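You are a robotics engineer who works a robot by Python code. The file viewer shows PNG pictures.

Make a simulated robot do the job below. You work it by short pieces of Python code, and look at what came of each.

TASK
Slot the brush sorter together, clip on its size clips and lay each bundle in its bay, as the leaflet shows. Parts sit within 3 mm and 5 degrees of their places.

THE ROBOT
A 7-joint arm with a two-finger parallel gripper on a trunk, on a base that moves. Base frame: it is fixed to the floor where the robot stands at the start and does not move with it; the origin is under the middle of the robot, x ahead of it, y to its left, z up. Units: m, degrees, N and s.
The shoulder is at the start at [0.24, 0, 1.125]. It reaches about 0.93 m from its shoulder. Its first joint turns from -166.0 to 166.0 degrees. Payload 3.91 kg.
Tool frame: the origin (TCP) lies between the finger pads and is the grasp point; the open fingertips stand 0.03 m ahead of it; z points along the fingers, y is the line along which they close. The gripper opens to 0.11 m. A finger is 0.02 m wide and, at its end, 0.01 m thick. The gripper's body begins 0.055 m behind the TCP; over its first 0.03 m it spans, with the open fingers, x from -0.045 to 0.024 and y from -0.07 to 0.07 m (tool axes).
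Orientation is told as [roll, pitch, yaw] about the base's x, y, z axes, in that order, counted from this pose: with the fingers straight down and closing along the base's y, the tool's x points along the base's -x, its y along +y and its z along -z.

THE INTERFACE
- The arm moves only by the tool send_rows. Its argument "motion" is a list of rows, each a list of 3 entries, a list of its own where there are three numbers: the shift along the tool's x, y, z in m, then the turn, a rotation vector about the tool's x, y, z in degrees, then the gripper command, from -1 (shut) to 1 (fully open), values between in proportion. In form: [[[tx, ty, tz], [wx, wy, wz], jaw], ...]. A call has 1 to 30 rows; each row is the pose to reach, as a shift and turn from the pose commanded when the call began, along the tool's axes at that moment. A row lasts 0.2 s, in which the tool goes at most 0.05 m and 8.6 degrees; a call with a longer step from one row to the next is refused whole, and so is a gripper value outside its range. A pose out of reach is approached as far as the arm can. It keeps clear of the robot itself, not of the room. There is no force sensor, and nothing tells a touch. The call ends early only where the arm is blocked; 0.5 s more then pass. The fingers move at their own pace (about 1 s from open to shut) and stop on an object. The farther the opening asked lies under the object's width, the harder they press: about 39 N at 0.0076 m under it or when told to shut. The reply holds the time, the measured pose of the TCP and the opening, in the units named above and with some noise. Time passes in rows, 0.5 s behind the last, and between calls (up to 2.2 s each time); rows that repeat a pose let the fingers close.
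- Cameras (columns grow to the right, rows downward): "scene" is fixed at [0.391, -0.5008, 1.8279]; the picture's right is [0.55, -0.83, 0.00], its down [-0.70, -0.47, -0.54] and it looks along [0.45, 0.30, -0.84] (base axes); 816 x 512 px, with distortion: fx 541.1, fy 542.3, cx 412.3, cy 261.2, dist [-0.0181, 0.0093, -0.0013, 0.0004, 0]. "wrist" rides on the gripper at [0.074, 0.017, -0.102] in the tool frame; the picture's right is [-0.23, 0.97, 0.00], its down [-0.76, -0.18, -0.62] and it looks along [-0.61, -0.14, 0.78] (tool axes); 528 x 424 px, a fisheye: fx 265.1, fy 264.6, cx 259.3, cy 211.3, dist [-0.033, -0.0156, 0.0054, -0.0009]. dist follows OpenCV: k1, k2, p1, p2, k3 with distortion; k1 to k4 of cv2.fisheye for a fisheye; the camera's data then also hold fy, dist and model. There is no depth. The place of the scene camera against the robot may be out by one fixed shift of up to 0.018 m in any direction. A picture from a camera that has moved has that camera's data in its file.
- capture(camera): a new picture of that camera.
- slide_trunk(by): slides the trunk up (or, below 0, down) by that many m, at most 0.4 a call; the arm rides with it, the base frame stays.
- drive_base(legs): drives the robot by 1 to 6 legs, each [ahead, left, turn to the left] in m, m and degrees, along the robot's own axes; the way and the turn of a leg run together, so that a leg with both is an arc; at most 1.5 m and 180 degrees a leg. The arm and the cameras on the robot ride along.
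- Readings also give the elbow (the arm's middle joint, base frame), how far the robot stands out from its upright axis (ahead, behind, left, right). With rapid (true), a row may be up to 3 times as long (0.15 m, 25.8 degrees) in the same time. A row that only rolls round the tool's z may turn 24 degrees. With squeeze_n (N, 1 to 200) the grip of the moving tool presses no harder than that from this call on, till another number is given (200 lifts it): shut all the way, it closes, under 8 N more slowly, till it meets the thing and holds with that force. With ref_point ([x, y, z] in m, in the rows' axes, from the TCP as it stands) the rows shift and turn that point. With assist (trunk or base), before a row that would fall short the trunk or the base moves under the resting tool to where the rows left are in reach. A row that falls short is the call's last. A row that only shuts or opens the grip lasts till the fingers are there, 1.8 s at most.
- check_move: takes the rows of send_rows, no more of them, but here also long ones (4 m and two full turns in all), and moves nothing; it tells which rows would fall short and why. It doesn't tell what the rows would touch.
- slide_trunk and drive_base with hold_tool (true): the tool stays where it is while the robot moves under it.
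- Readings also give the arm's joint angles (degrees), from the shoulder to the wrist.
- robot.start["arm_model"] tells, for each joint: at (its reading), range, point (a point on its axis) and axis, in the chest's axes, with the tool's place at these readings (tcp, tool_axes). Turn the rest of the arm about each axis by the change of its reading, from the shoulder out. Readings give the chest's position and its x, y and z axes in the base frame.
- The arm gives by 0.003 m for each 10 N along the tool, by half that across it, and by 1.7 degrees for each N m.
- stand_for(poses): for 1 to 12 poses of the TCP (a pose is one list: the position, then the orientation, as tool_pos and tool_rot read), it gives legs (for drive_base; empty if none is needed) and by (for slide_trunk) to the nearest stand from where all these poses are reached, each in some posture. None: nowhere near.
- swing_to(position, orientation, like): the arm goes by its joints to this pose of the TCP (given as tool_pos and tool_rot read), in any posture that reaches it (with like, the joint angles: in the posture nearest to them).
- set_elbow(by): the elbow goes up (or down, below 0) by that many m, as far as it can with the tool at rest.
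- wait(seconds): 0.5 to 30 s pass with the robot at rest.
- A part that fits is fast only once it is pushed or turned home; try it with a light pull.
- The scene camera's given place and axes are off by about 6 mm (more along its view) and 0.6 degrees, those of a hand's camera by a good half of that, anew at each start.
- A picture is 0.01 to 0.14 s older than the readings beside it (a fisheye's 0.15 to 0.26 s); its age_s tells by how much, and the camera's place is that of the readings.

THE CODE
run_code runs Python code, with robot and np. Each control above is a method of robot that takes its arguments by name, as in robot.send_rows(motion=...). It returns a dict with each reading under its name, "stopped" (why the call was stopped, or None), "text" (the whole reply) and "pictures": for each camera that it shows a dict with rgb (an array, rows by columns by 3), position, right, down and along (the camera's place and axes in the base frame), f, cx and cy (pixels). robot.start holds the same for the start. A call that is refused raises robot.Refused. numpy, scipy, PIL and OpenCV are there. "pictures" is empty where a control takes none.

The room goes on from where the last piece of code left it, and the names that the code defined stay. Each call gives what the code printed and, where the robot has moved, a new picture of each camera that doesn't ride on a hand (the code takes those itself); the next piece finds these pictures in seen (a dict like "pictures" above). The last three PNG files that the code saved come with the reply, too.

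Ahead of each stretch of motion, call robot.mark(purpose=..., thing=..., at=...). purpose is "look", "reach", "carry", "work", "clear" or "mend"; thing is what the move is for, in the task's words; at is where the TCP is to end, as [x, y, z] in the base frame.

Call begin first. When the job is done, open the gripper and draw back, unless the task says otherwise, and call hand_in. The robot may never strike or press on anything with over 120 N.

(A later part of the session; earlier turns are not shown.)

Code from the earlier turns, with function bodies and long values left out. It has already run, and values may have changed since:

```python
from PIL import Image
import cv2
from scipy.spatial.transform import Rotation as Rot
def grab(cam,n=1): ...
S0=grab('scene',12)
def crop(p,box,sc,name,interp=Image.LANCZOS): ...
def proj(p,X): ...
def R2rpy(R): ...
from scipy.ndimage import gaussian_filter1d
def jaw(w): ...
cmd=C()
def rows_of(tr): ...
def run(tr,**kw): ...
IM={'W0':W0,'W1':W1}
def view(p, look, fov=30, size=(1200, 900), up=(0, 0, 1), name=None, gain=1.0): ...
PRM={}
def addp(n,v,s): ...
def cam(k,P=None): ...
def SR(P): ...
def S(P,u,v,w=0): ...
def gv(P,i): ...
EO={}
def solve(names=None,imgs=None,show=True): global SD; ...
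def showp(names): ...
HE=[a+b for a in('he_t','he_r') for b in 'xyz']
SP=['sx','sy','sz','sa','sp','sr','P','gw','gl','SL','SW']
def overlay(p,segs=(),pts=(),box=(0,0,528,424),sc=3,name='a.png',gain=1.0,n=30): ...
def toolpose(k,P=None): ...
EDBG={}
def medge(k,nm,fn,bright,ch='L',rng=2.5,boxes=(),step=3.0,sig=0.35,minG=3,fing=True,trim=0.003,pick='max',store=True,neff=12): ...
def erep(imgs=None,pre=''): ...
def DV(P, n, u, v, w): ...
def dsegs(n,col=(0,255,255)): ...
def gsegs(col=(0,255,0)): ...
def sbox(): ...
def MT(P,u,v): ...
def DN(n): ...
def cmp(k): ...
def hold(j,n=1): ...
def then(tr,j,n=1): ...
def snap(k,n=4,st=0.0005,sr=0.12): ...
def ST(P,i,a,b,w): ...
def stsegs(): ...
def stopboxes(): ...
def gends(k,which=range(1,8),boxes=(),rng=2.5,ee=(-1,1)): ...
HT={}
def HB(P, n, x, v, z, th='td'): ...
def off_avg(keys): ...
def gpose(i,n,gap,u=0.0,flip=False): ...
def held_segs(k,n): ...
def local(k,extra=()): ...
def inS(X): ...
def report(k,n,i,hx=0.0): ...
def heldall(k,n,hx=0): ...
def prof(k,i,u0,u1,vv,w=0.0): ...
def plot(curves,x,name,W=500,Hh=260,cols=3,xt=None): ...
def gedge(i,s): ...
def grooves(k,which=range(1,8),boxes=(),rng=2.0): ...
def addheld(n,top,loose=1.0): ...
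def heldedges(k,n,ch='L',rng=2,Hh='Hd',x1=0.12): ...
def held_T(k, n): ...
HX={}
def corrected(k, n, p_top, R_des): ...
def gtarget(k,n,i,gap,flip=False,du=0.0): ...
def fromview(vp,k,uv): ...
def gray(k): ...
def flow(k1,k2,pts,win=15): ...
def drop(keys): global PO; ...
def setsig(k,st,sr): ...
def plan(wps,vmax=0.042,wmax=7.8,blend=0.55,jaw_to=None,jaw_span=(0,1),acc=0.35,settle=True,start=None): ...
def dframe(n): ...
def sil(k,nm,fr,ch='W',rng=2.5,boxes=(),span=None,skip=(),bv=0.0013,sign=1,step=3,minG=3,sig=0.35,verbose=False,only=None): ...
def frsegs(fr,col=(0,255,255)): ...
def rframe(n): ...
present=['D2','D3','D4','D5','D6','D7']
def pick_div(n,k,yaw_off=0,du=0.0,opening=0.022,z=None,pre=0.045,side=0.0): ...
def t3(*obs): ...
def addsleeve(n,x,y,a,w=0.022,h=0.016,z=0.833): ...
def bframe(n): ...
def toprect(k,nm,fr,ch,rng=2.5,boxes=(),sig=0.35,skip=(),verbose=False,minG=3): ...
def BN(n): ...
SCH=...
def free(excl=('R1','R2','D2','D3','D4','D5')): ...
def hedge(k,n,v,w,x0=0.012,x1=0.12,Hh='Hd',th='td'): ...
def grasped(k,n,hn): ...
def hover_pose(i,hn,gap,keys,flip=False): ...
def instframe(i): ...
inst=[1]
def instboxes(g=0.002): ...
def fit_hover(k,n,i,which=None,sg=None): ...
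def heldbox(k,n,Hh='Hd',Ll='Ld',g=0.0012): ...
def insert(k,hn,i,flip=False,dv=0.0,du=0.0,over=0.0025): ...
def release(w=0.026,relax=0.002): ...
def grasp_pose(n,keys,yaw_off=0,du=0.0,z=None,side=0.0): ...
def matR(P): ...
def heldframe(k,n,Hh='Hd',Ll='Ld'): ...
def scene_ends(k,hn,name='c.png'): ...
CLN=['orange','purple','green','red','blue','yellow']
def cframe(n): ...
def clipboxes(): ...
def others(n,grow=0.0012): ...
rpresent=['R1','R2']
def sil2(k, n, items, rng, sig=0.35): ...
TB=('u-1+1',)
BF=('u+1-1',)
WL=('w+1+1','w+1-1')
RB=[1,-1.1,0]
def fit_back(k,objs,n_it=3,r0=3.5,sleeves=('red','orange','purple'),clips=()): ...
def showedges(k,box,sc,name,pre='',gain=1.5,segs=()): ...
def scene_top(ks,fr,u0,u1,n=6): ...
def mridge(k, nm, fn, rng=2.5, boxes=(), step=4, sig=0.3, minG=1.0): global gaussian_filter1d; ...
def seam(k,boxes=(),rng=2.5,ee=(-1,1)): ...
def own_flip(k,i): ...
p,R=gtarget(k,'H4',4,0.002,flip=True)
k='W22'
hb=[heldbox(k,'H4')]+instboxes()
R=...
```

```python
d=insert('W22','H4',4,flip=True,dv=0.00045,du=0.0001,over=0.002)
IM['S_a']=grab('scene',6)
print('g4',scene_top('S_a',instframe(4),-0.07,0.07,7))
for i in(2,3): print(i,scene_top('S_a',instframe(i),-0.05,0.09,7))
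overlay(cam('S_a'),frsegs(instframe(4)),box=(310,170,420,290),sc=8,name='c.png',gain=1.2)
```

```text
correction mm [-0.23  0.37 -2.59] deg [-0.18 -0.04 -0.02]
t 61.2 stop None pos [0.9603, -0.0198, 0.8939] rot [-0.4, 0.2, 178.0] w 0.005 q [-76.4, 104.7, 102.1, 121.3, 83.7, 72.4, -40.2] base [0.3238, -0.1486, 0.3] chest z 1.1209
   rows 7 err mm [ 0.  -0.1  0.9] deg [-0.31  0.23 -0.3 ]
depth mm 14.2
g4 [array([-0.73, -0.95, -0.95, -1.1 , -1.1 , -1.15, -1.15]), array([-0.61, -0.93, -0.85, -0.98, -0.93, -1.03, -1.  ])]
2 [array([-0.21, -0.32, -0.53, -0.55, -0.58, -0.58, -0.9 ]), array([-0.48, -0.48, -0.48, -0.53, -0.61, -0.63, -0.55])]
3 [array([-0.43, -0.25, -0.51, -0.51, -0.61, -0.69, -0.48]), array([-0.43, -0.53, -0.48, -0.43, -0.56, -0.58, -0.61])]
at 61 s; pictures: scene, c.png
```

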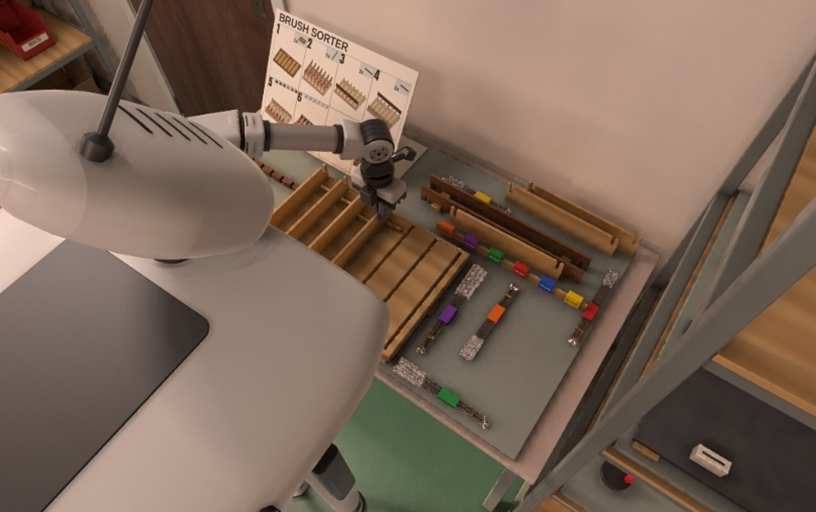

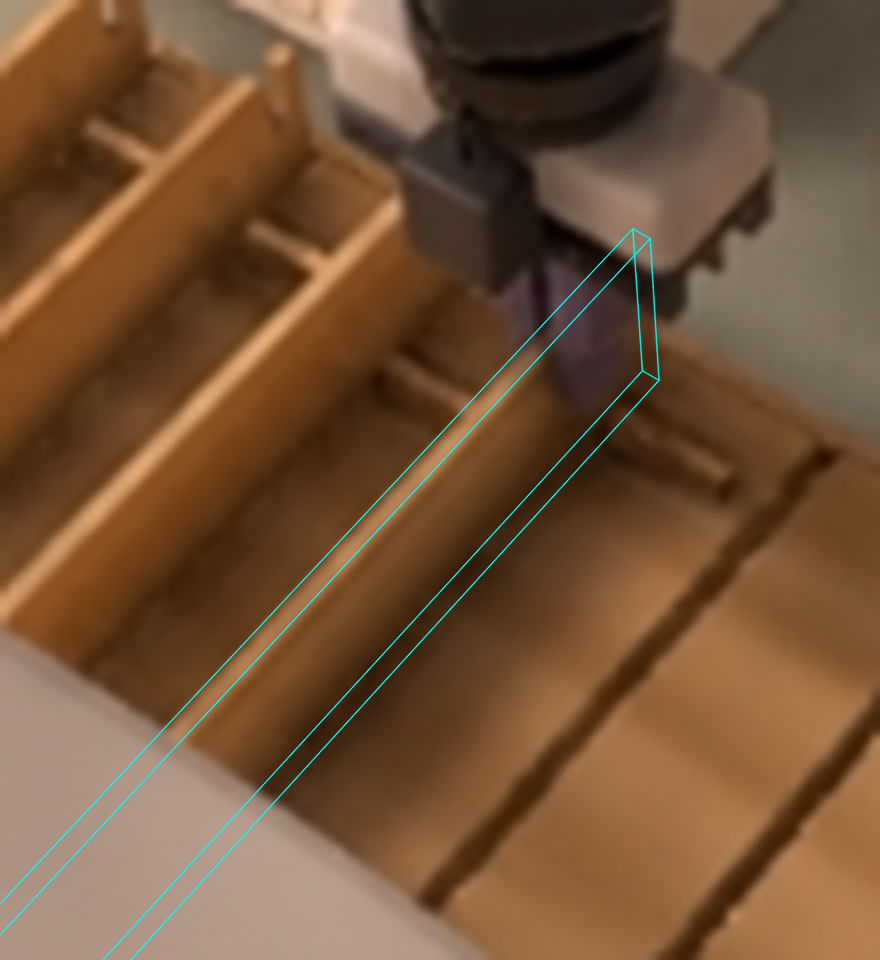

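```python
inst.append(4)
run(release(0.020,0.0015))
def setjaw(tr,i0,j): return [(p,R,(j if i>=i0 else jj)) for i,(p,R,jj) in enumerate(tr)]
pc,Rc_=grasp_pose('D4',['W19','W20'],z=0.881); hov=pc+[0,0,0.043]
robot.mark(purpose='reach',thing='divider',at=[float(a) for a in pc])
tr=plan([(cmd.p+[0,0,0.05],cmd.R,0.03),(hov+[0,0,0.022],Rc_),(hov,Rc_,0.02)]); tr=setjaw(tr,6,jaw(0.0105))
res=robot.check_move(motion=rows_of(tr))['text']; print(len(tr),res)
def backsegs(): return sum([dsegs(n) for n in present],[])+sum([frsegs(rframe(n),(255,255,0)) for n in rpresent],[])+sum([frsegs(cframe(n),(255,0,255)) for n in CLN],[])
if res.startswith('every'):
    run(tr); k='W23'; snap(k)
    overlay(cam(k),backsegs()+gsegs(),name='a.png',gain=1.5); crop(IM[k],(0,0,528,424),3,'b.png')
```

```text
t 61.9 stop None pos [0.9604, -0.0196, 0.8939] rot [-0.3, 0.0, 178.1] w 0.0199 q [-76.5, 104.6, 102.1, 121.2, 83.6, 72.4, -40.0] base [0.3238, -0.1486, 0.2] chest z 1.1208
   rows 2 err mm [ 0.1  0.1 -0.6] deg [-0.21  0.03 -0.2 ]
19 every row is in reach
t 66.0 stop None pos [1.0626, -0.2785, 0.9236] rot [-0.2, 0.3, 89.4] w 0.0096 q [-35.1, 99.6, 96.9, 100.9, 81.8, 81.1, 26.4] base [0.3238, -0.1486, 0.3] chest z 1.1209
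   rows 19 err mm [-0.2  1.6 -0.6] deg [0.03 0.22 0.21]
at 66 s; pictures: scene, a.png, b.png
```

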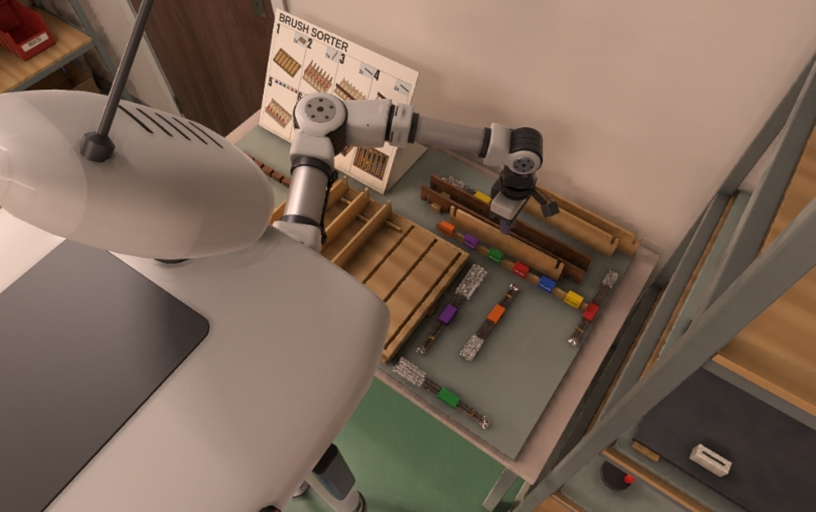

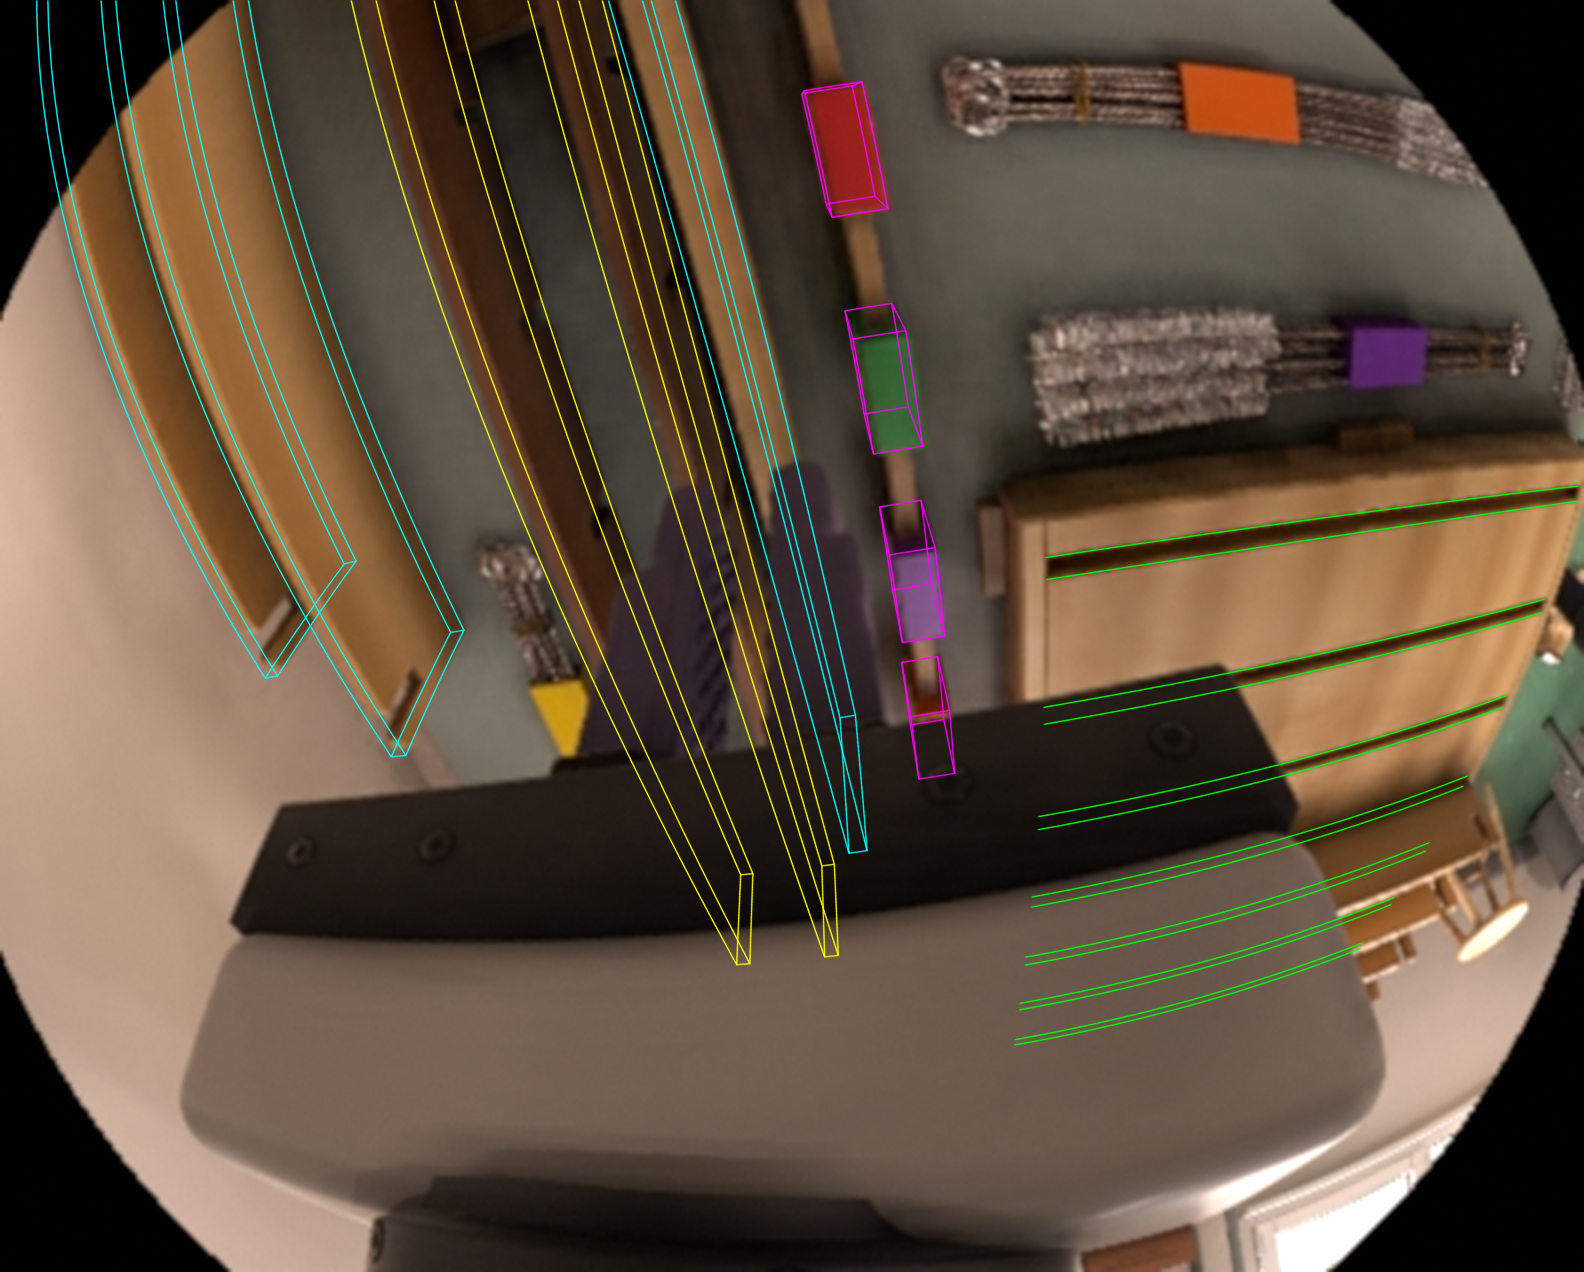

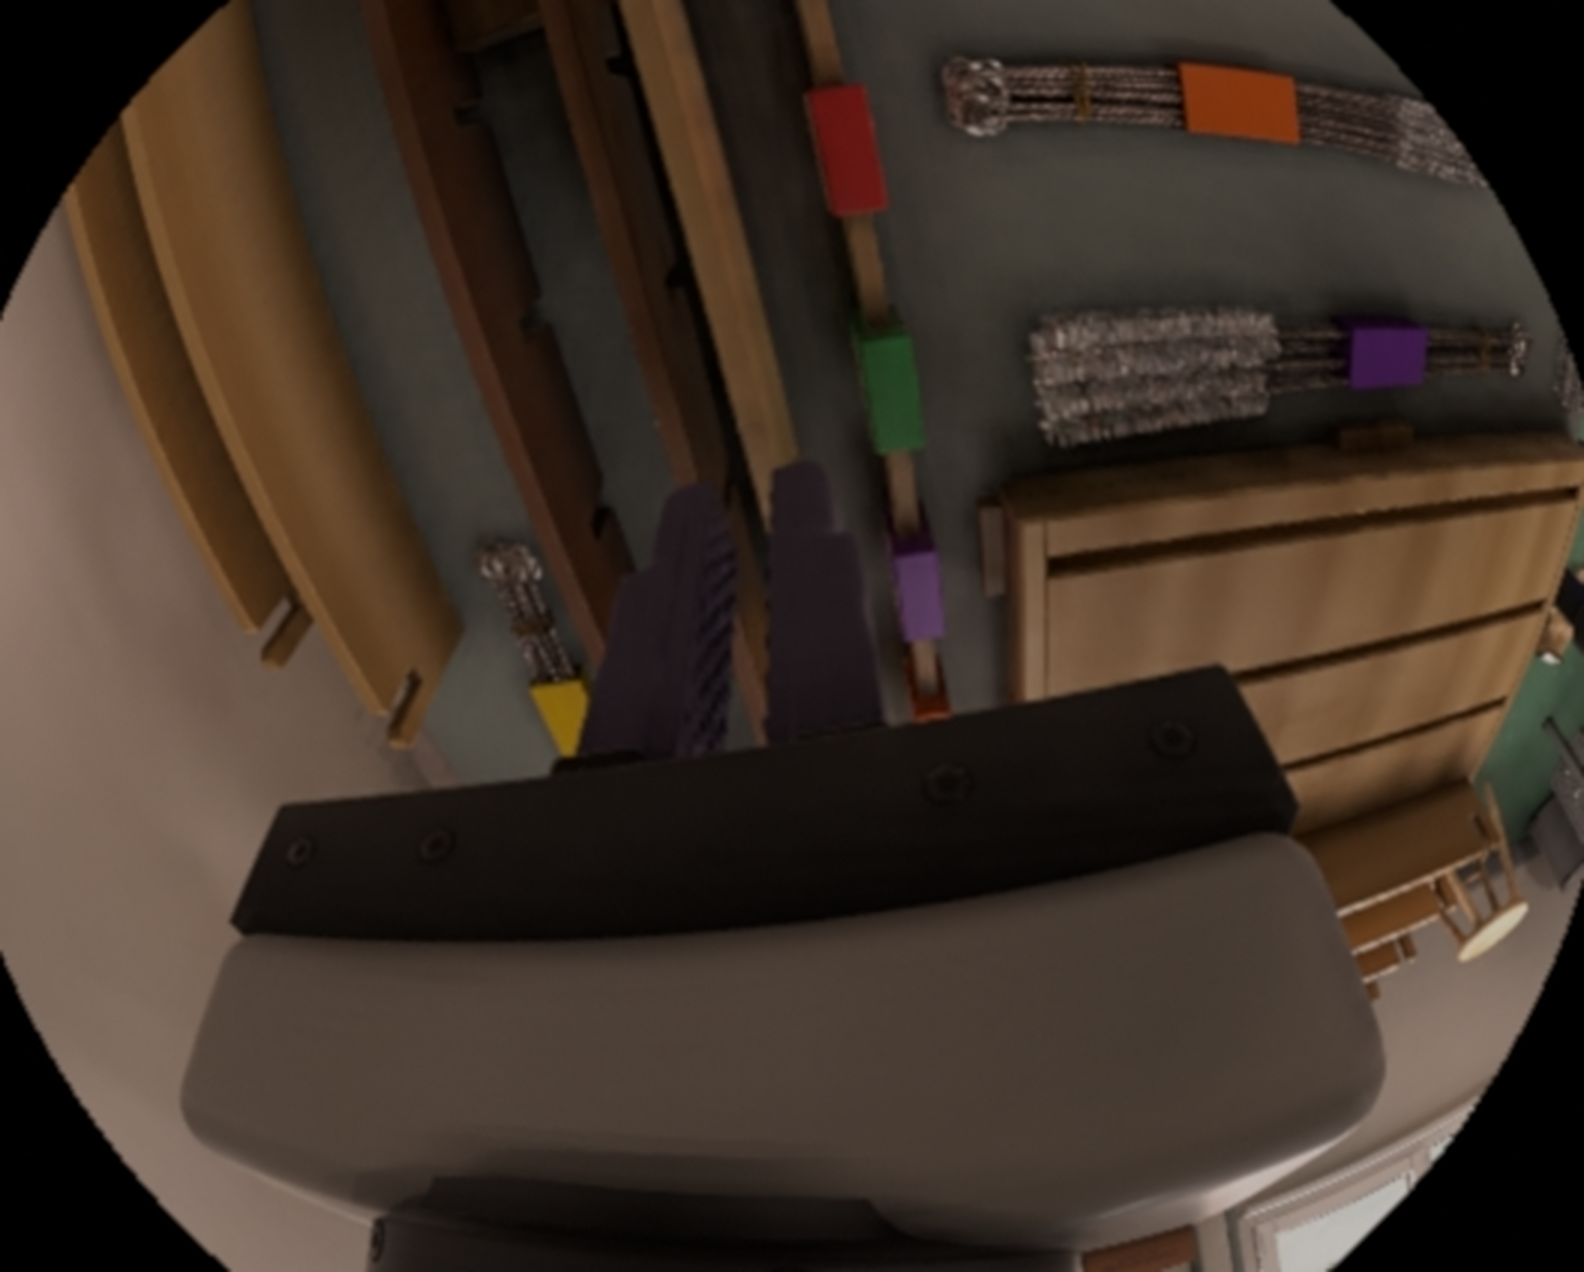

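```python
k='W23'
def allnames(): return [n for n in PRM if n.split('_')[0] not in('blue','yellow')]
for it in range(3):
    r_=[3,2,1.5][it]
    grooves(k,(5,6,7),instboxes(),rng=r_); seam(k,instboxes(),r_)
    sil2(k,'D2',[(TB,'L'),(BF+WL,'W')],r_); sil2(k,'D3',[(TB+WL,'W')],r_); sil2(k,'D4',[(TB+BF,'L')],r_); sil2(k,'R1',[(TB,RB)],r_); sil2(k,'R2',[(TB,RB)],r_)
    for n in('orange','purple'): toprect(k,n,bframe(n),SCH[n],r_,sig=0.4)
    for n in('red','green','purple'): toprect(k,'C'+n,cframe(n),SCH[n],r_,sig=0.5)
    local(k,['C'+n+a for n in('red','green','purple') for a in('_x','_y')])
solve(allnames()); cmp(k); erep([k])
for g in (DN('D2')+DN('D3'),DN('D4')+DN('R1')+DN('R2'),['cL','cW','cz','c_a'],['C'+n+a for n in CLN for a in('_x','_y')]): showp(g)
t,R=toolpose(k); print('D4 top in tool',R.T@(DV(PRM,'D4',0,0,1)-t))
```

```text
cost 724.7 n 12619
W23 fit [ 1.0638 -0.2791  0.9239] [-0.16  0.3  89.3 ] | read [-1.2  0.6 -0.3] [ 0.   -0.04  0.1 ] | cmd [-1.  -1.   0.3] [ 0.22 -0.07 -0.11]
W23/g5-1 n22 -0.21±0.06 | W23/g5+1 n22 0.53±0.17 | W23/g6-1 n28 -0.04±0.06 | W23/g6+1 n27 0.28±0.11 | W23/g7-1 n56 0.01±0.10 | W23/g7+1 n56 0.04±0.20 | W23/seam-1 n9 -0.19±0.32 | W23/seam+1 n9 -0.05±0.12 | W23/D2a:u-1+1 n64 0.14±0.11 | W23/D2b:u+1-1 n71 -0.01±0.12 | W23/D2b:w+1+1 n17 -0.05±0.17 | W23/D3a:u-1+1 n46 -0.04±0.12 | W23/D3a:w+1+1 n5 0.38±0.21 | W23/D4a:u-1+1 n52 -0.03±0.09 | W23/D4a:u+1-1 n49 -0.04±0.08 | W23/R1a:u-1+1 n52 -0.10±0.17 | W23/R2a:u-1+1 n72 0.01±0.15 | W23/orange:tu-1 n22 0.07±0.13 | W23/orange:tu+1 n22 0.28±0.11 | W23/orange:tv-1 n12 -0.17±0.07 | W23/orange:tv+1 n11 0.02±0.05 | W23/purple:tu-1 n15 0.01±0.08 | W23/purple:tu+1 n15 0.07±0.09 | W23/purple:tv-1 n10 0.48±0.13 | W23/purple:tv+1 n10 -0.68±0.05 | W23/Cred:tu-1 n24 0.06±0.27 | W23/Cred:tu+1 n24 -0.00±0.13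 | W23/Cred:tv-1 n8 0.07±0.05 | W23/Cred:tv+1 n7 -0.10±0.06 | W23/Cgreen:tu-1 n22 -0.19±0.23 | W23/Cgreen:tu+1 n22 0.19±0.23 | W23/Cgreen:tv-1 n7 0.04±0.18 | W23/Cgreen:tv+1 n7 -0.10±0.13 | W23/Cpurple:tu-1 n16 -0.08±0.76 | W23/Cpurple:tu+1 n16 0.58±0.23 | W23/Cpurple:tv-1 n6 0.33±0.12 | W23/Cpurple:tv+1 n6 -0.32±0.06 | 
D2_x=1191.06(0.34)  D2_y=-354.58(0.31)  D2_a=86.80(0.07)  D3_x=1220.29(0.40)  D3_y=-395.09(0.34)  D3_a=86.67(0.10)  
D4_x=1062.33(0.23)  D4_y=-279.90(0.30)  D4_a=89.16(0.06)  R1_x=1084.04(0.25)  R1_y=-253.03(0.26)  R1_a=88.17(0.06)  R2_x=1124.08(0.31)  R2_y=-254.28(0.27)  R2_a=88.09(0.06)  
cL=31.96(0.12)  cW=13.05(0.11)  cz=849.66(0.60)  c_a=88.10(0.35)  
Corange_x=1033.90(0.24)  Corange_y=-150.98(0.28)  Cpurple_x=1032.00(0.26)  Cpurple_y=-214.84(0.30)  Cgreen_x=1029.74(0.25)  Cgreen_y=-278.88(0.29)  Cred_x=1027.76(0.26)  Cred_y=-342.87(0.29)  Cblue_x=1025.39(0.32)  Cblue_y=-406.90(0.41)  Cyellow_x=1023.07(0.29)  Cyellow_y=-471.13(0.32)  
D4 top in tool [0.0006 0.0016 0.0427]
at 66 s; pictures: none, as the robot has not moved
```

```python
pc,Rc_=grasp_pose('D4',['W23'],z=0.881); print((pc-cmd.p)*1000)
robot.mark(purpose='reach',thing='divider',at=[float(a) for a in pc])
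tr=[(pc+[0,0,d],Rc_,cmd.j) for d in(0.040,0.034,0.024,0.013,0.004,0)]
run(then(tr,-1)); k='W24'; snap(k)
for it in range(3):
    r_=[3,2,1.5][it]
    grooves(k,(5,6,7),instboxes(),rng=r_); seam(k,instboxes(),r_)
    sil2(k,'D2',[(TB,'L'),(BF+WL,'W')],r_); sil2(k,'D3',[(TB+WL,'W')],r_); sil2(k,'R2',[(TB,RB)],r_)
    for n in('orange','purple'): toprect(k,n,bframe(n),SCH[n],r_,sig=0.4)
    for n in('red','green','purple'): toprect(k,'C'+n,cframe(n),SCH[n],r_,sig=0.5)
    local(k)
cmp(k); erep([k]); grasped(k,'D4','H5')
overlay(cam(k),backsegs()+gsegs()+frsegs(heldframe(k,'H5')),name='a.png',gain=1.5)
```

```text
[ -1.5072  -0.8389 -42.91  ]
t 68.2 stop None pos [1.0608, -0.2796, 0.8823] rot [0.1, -0.2, 88.7] w 0.0054 q [-34.2, 96.7, 100.7, 100.8, 85.2, 78.4, 26.0] base [0.3238, -0.1486, 0.3] chest z 1.1209
   rows 7 err mm [-0.5  1.3  1. ] deg [ 0.17  0.02 -0.35]
W24 fit [ 1.061  -0.2803  0.8809] [ 0.08 -0.1  88.81] | read [-0.2  0.7  1.4] [ 0.1   0.02 -0.11] | cmd [ 0.3 -0.6  0.3] [ 0.12 -0.15  0.24]
W24/g5-1 n27 -0.25±0.09 | W24/g5+1 n26 0.58±0.14 | W24/g6-1 n29 -0.16±0.08 | W24/g6+1 n29 0.29±0.11 | W24/g7-1 n53 0.09±0.08 | W24/g7+1 n54 -0.08±0.14 | W24/D2a:u-1+1 n51 0.05±0.08 | W24/D2b:u+1-1 n73 -0.03±0.14 | W24/D2b:w+1+1 n8 -0.06±0.21 | W24/D3a:u-1+1 n35 -0.21±0.11 | W24/D3a:w+1+1 n3 0.62±0.37 | W24/R2a:u-1+1 n87 0.17±0.15 | W24/orange:tu-1 n23 -0.09±0.15 | W24/orange:tu+1 n24 0.32±0.11 | W24/orange:tv-1 n14 -0.08±0.10 | W24/orange:tv+1 n13 0.07±0.08 | W24/purple:tu-1 n15 0.06±0.05 | W24/purple:tu+1 n15 0.13±0.16 | W24/purple:tv-1 n10 0.46±0.14 | W24/purple:tv+1 n11 -0.88±0.15 | W24/Cred:tu-1 n31 -0.01±0.35 | W24/Cred:tu+1 n31 -0.26±0.08 | W24/Cred:tv-1 n10 -0.19±0.09 | W24/Cred:tv+1 n9 -0.12±0.06 | W24/Cgreen:tu-1 n25 -0.58±0.36 | W24/Cgreen:tu+1 n25 0.06±0.16 | W24/Cgreen:tv-1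 n8 0.35±0.08 | W24/Cgreen:tv+1 n8 -0.04±0.08 | W24/Cpurple:tu-1 n11 0.20±0.94 | W24/Cpurple:tu+1 n11 0.24±0.18 | W24/Cpurple:tv-1 n7 0.63±0.10 | 
held [-0.0004 -0.0013 -0.0003]
at 68 s; pictures: scene, a.png
```

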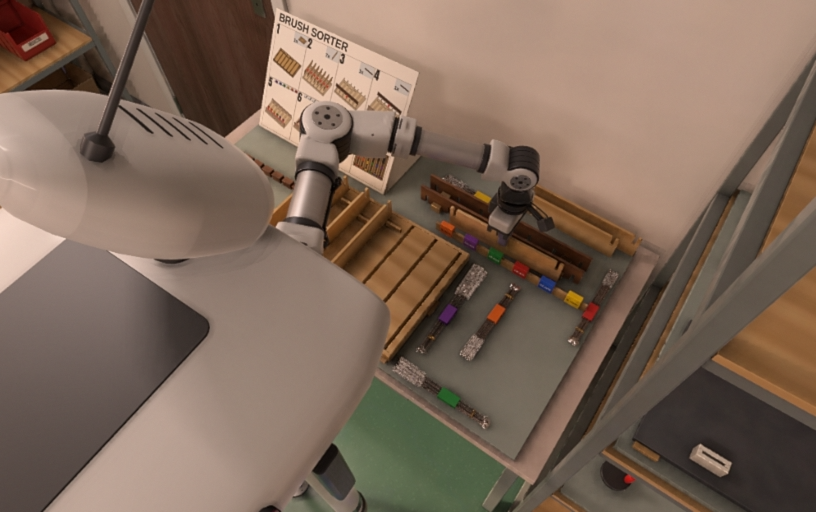

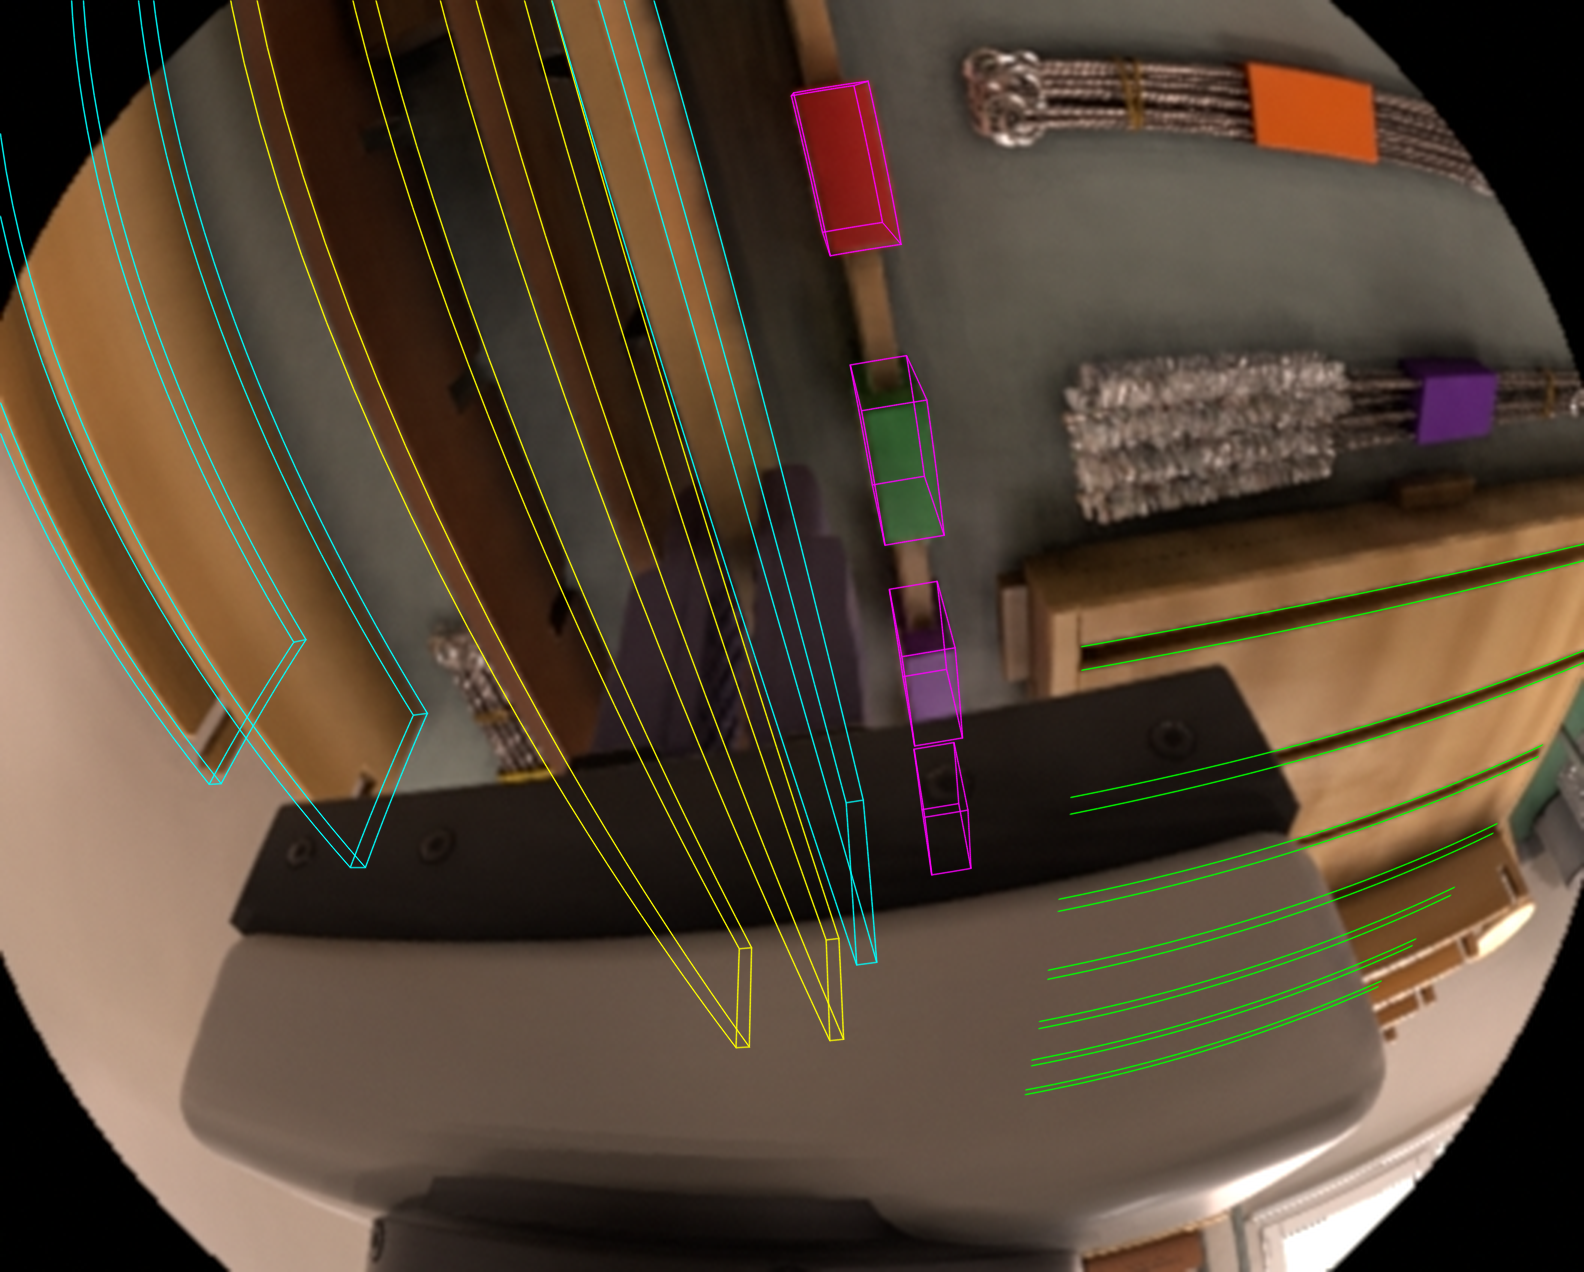

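```python
p,R=hover_pose(5,'H5',0.0025,['W16','W18']); print(p,R2rpy(R))
robot.mark(purpose='carry',thing='divider',at=[float(a) for a in p])
tr=plan([(cmd.p+[0,0,0.078],cmd.R,0.028),(np.r_[p[:2],0.95],R),(p,R,0.018)])
res=robot.check_move(motion=rows_of(tr))['text']; print(len(tr),res)
def fit_hover(k,n,i,which=None,extra=True):
    hb=[heldbox(k,n)]+instboxes(); which=[j for j in range(1,8) if j!=i and j not in inst] if which is None else which
    for it in range(3):
        r0=[3,2,1.5][it]
        grooves(k,which,hb,rng=r0); seam(k,hb,r0)
        if extra:
            for s_ in('purple','orange'): toprect(k,s_,bframe(s_),SCH[s_],r0,sig=0.6,boxes=sbox())
        r_=heldedges(k,n,x1=min(0.12,HX[n]+0.12))
        if it>0: r2=medge(k,'own',gedge(i,1),SR(PRM)@[0,1,0],'L',1.5,[heldbox(k,n,g=0.0008)]+instboxes(),store=False)
        local(k,[n+'_hy',n+'_h_a',n+'_h_l'])
    print(r_,'own',r2); cmp(k); erep([k]); showp([n+'_hy',n+'_h_a',n+'_h_l']); report(k,n,i,HX.get(n,0))
if res.startswith('every'):
    run(tr); k='W25'; snap(k); fit_hover(k,'H5',5); scene_ends(k,'H5')
    overlay(cam(k),held_segs(k,'H5')+gsegs()+stsegs(),box=(0,0,400,290),name='a.png',gain=1.3)
```

```text
[ 0.854  -0.0795  0.9102] [ 0.022   0.0872 -2.1199]
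21 every row is in reach
t 72.6 stop None pos [0.8537, -0.0787, 0.9102] rot [0.1, 0.3, -2.1] w 0.0054 q [-84.6, 95.0, 91.2, 142.7, 87.8, 85.6, 124.5] base [0.3238, -0.1486, 0.3] chest z 1.1128
   rows 21 err mm [-0.3  0.8  0. ] deg [0.08 0.21 0.02]
((59, 0.01, 0.1), (43, 0.06, 0.08)) own None
W25 fit [ 0.8543 -0.0784  0.9101] [ 0.15  0.23 -2.05] | read [-0.6 -0.3  0.1] [-0.05  0.07 -0.05] | cmd [-0.3 -1.1  0. ] [-0.13 -0.14 -0.07]
W25/g6-1 n69 0.01±0.15 | W25/g6+1 n71 -0.03±0.13 | W25/g7-1 n67 0.01±0.15 | W25/g7+1 n78 0.10±0.13 | W25/seam-1 n12 -0.03±0.10 | W25/purple:tu-1 n20 -0.18±0.56 | W25/purple:tu+1 n21 0.08±0.35 | W25/purple:tv-1 n7 -0.02±0.18 | W25/purple:tv+1 n7 0.18±0.15 | W25/orange:tu-1 n15 0.56±0.13 | W25/orange:tu+1 n16 0.13±0.10 | W25/orange:tv-1 n5 -0.04±0.08 | W25/orange:tv+1 n5 -0.09±0.04 | W25/Htb n59 0.01±0.09 | W25/Hbf n43 -0.05±0.08 | 
H5_hy=-0.03(0.07)  H5_h_a=-0.01(0.06)  H5_h_l=-0.13(0.07)  
bottom end [140.67   0.53   2.33]
bottom end [-139.81    1.12    3.14]
top mid [ 0.62  0.83 68.02]
far end, mm beyond the model: [('held', (5, np.float64(1.3), np.float64(0.5))), ('g3', None), ('g4', (5, np.float64(1.48), np.float64(1.05)))]
at 73 s; pictures: scene, c.png, a.png
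```

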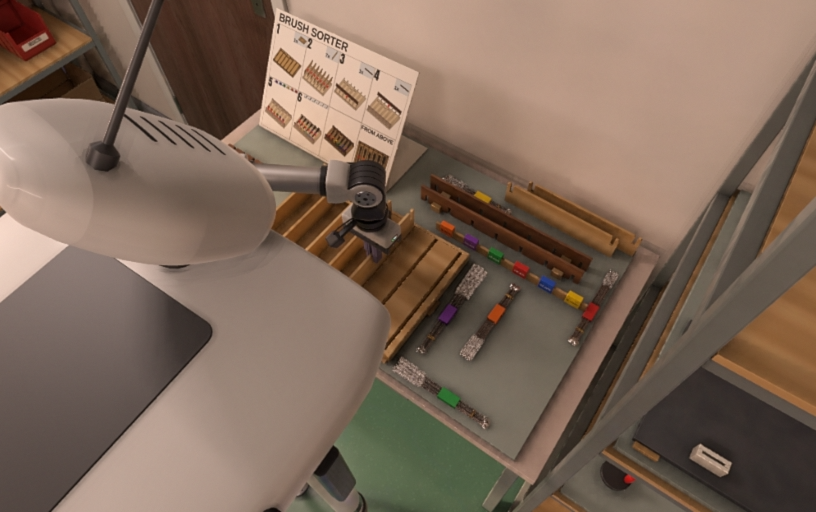

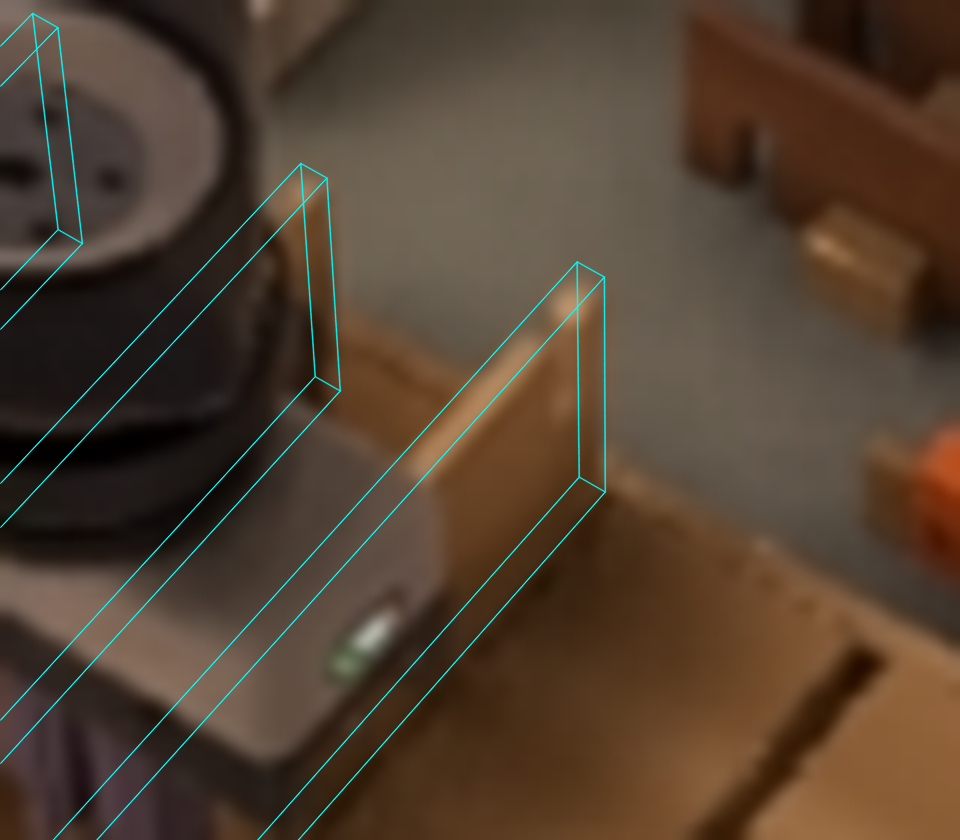

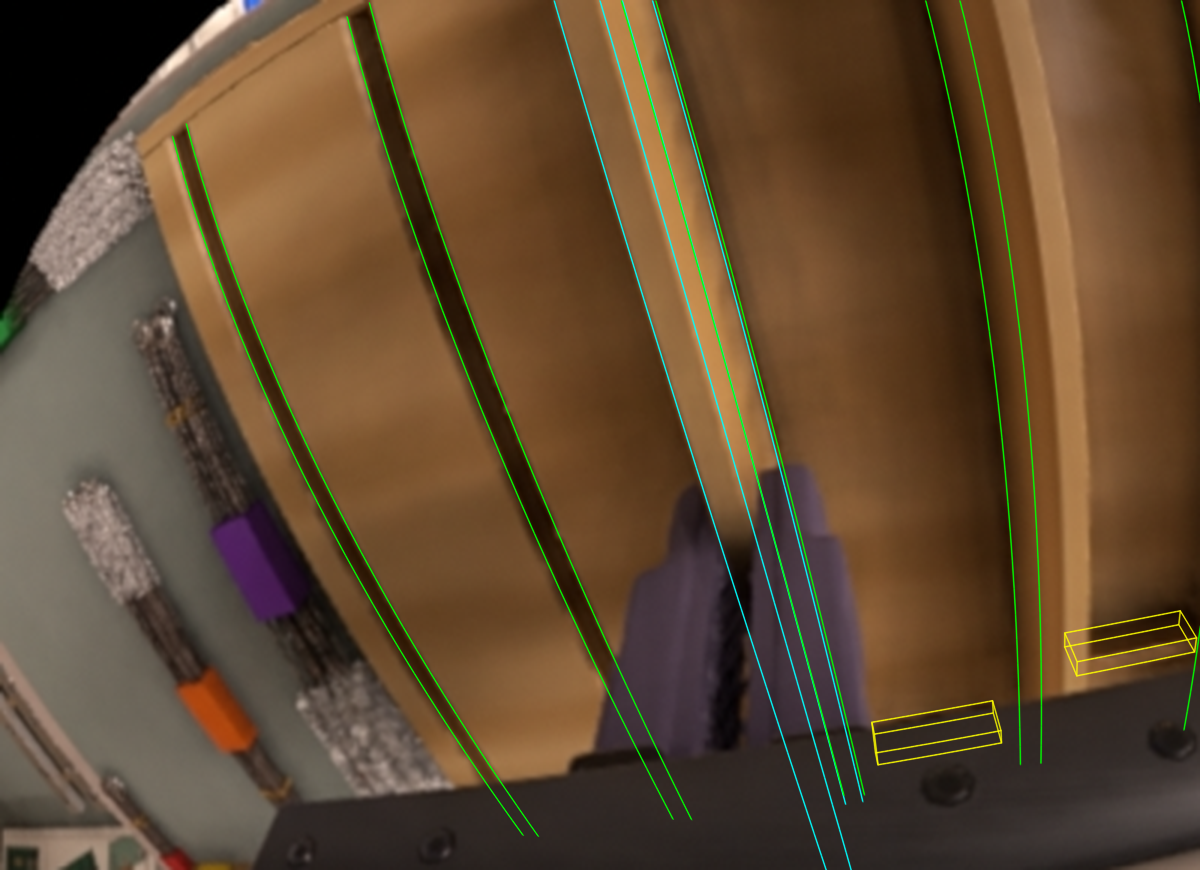

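```python
d=insert('W25','H5',5,over=0.003)
if d>0.0115: inst.append(5)
crop(S0,(100,60,300,180),7,'a.png'); crop(S0,(600,200,720,340),8,'b.png')
view(cam('W19'),[1.25,-0.55,0.83],45,name='c.png',gain=1.5);
```

```text
correction mm [-0.65 -0.81 -2.73] deg [ 0.   -0.17  0.12]
t 74.2 stop None pos [0.8524, -0.079, 0.8928] rot [0.1, -1.1, -2.0] w 0.0054 q [-85.0, 93.9, 94.4, 143.6, 92.2, 83.8, 123.6] base [0.3237, -0.1486, 0.3] chest z 1.1128
   rows 7 err mm [-0.9  1.3  1.7] deg [ 0.07 -1.02 -0.  ]
depth mm 14.7
at 74 s; pictures: scene, a.png, b.png, c.png
```

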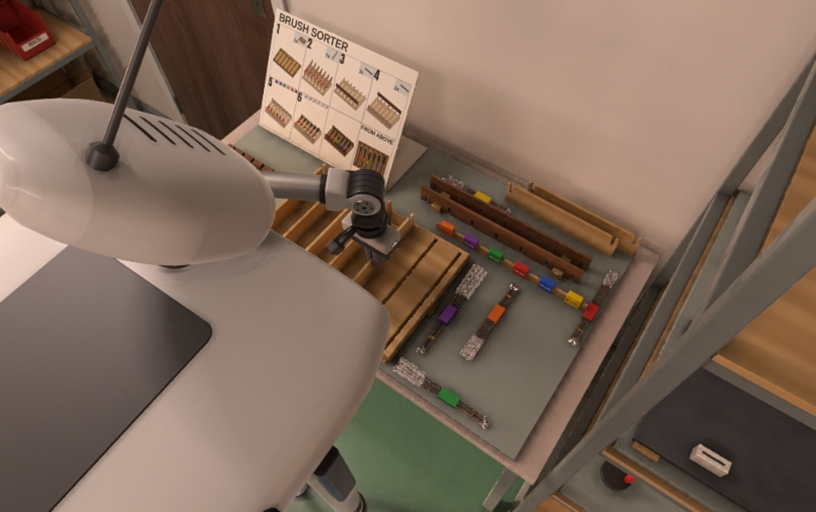

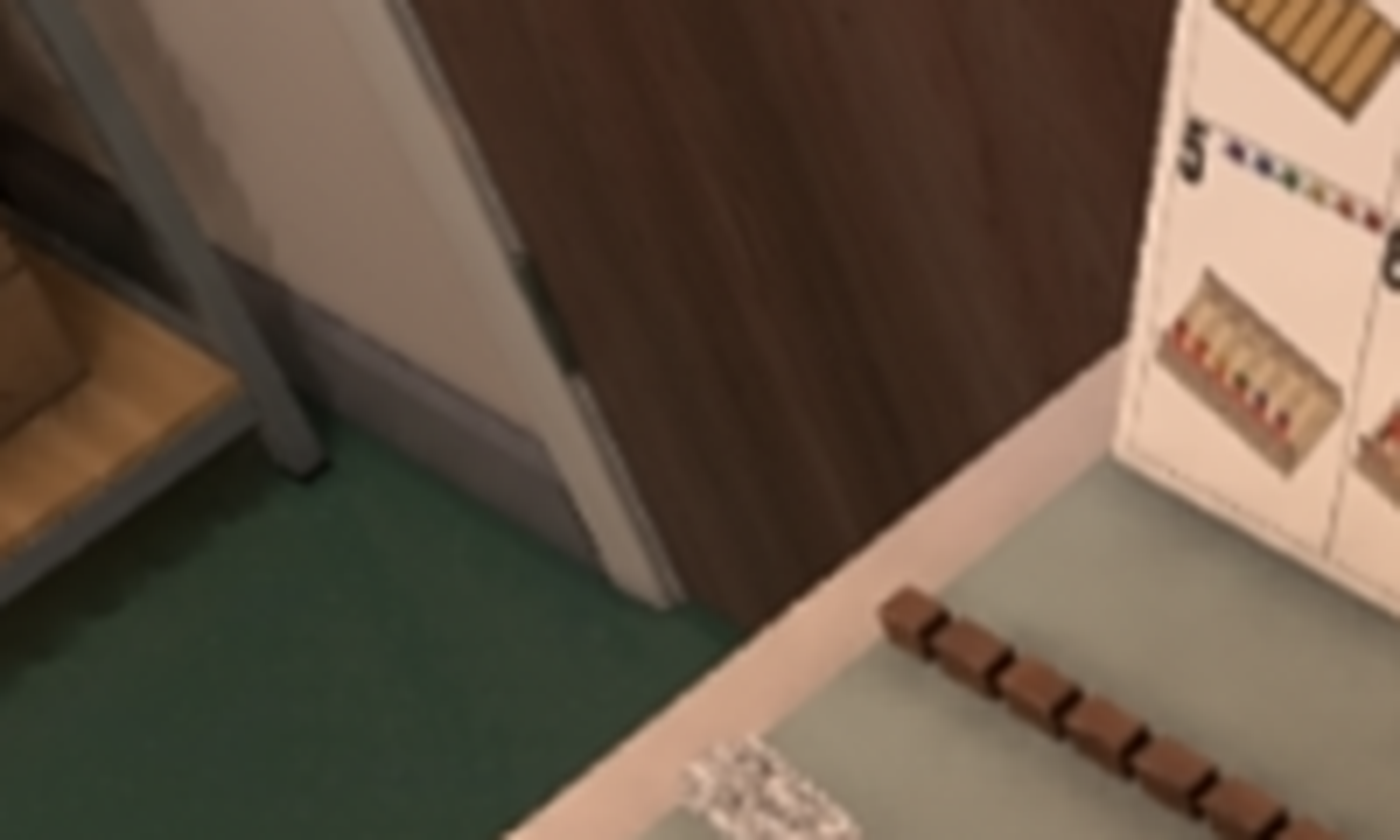

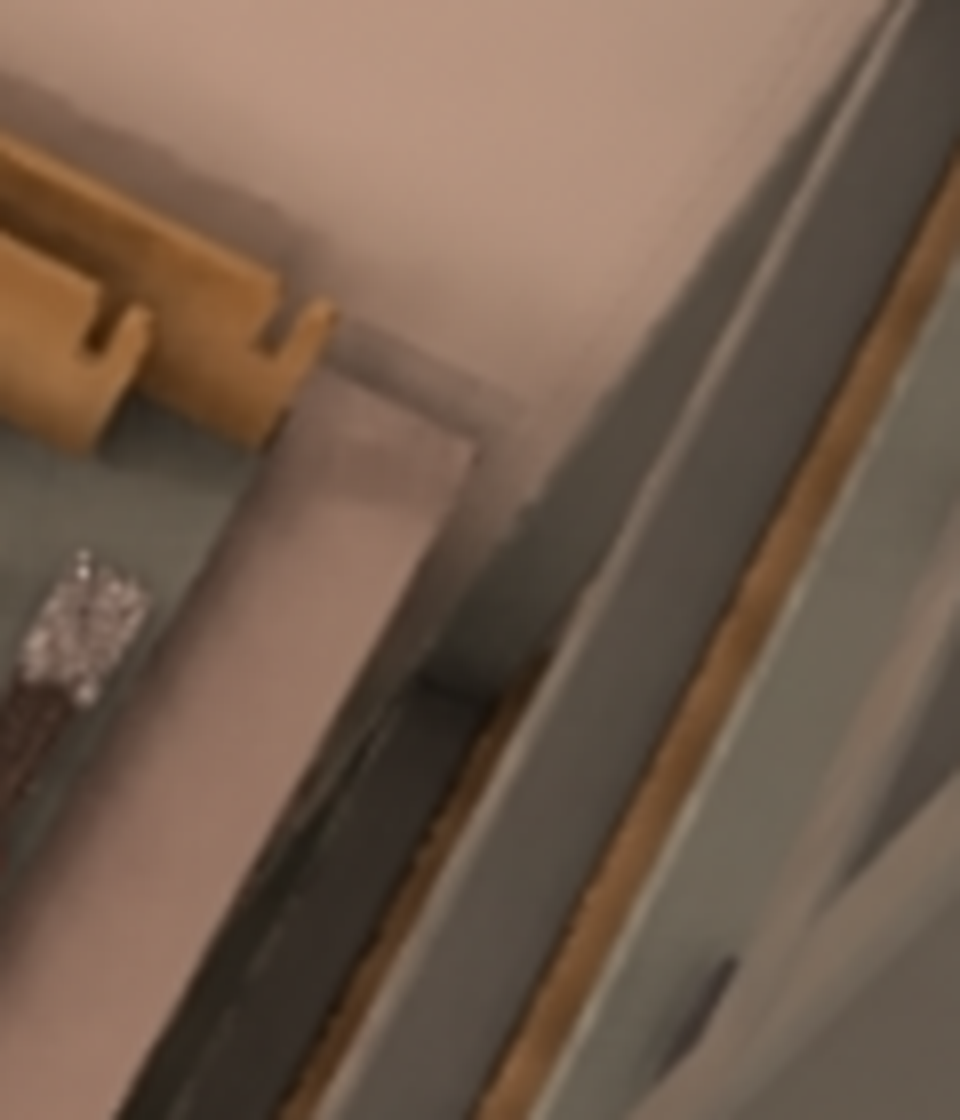

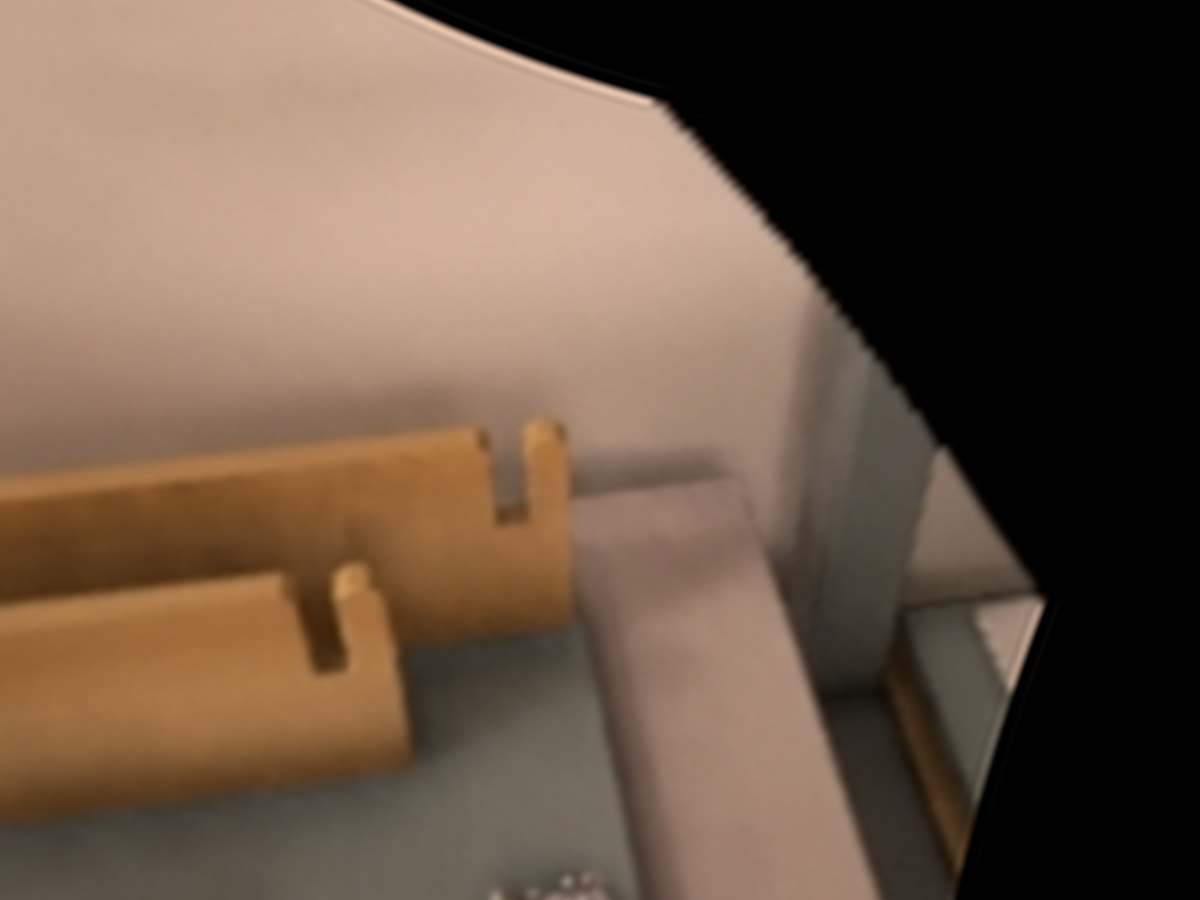

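```python
IM['S_a']=grab('scene',6)
print('g5',scene_top('S_a',instframe(5),-0.10,0.12,11))
overlay(cam('S_a'),frsegs(instframe(5))+frsegs(instframe(4)),box=(330,190,440,310),sc=10,name='c.png',gain=1.2)
crop(IM['S_a'],(330,190,440,310),10,'b.png')
k='W26'; snap(k,st=0.001,sr=0.4); addheld('H5b',HT['H5']); HX['H5b']=HX['H5']; fit_hover(k,'H5b',5)
overlay(cam(k),held_segs(k,'H5b')+gsegs()+stsegs(),name='a.png',gain=1.3)
```

```text
g5 [array([  nan, -0.8 , -0.87, -0.75, -0.96,   nan, -0.  , -1.64, -1.06, -1.13, -1.17]), array([  nan, -0.75, -0.68, -0.66, -0.35,   nan, -2.86,   nan,   nan, -0.77, -0.85])]
((59, 0.04, 0.21), (43, 0.1, 0.11)) own None
W26 fit [ 0.8535 -0.0792  0.8935] [-0.17 -1.16 -1.8 ] | read [-1.1  0.2 -0.7] [ 0.27  0.05 -0.19] | cmd [-0.2 -1.  -2.4] [ 0.24  1.07 -0.2 ]
W26/g6-1 n73 -0.09±0.11 | W26/g6+1 n75 0.04±0.34 | W26/g7-1 n74 -0.03±0.09 | W26/g7+1 n78 0.00±0.07 | W26/seam-1 n10 -0.00±0.09 | W26/purple:tu-1 n21 -0.05±0.71 | W26/purple:tu+1 n22 0.17±0.44 | W26/purple:tv-1 n7 -0.26±0.16 | W26/purple:tv+1 n7 0.07±0.18 | W26/orange:tu-1 n15 0.29±0.28 | W26/orange:tu+1 n16 -0.23±0.10 | W26/orange:tv-1 n5 -0.20±0.07 | W26/orange:tv+1 n5 -0.04±0.12 | W26/Htb n59 0.03±0.20 | W26/Hbf n43 -0.10±0.10 | 
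H5b_hy=-0.38(0.09)  H5b_h_a=-0.17(0.07)  H5b_h_l=-0.42(0.07)  
bottom end [141.49  -0.32 -10.85]
bottom end [-138.93   -1.77  -16.83]
top mid [-0.12 -0.34 51.43]
at 74 s; pictures: c.png, b.png, a.png
```

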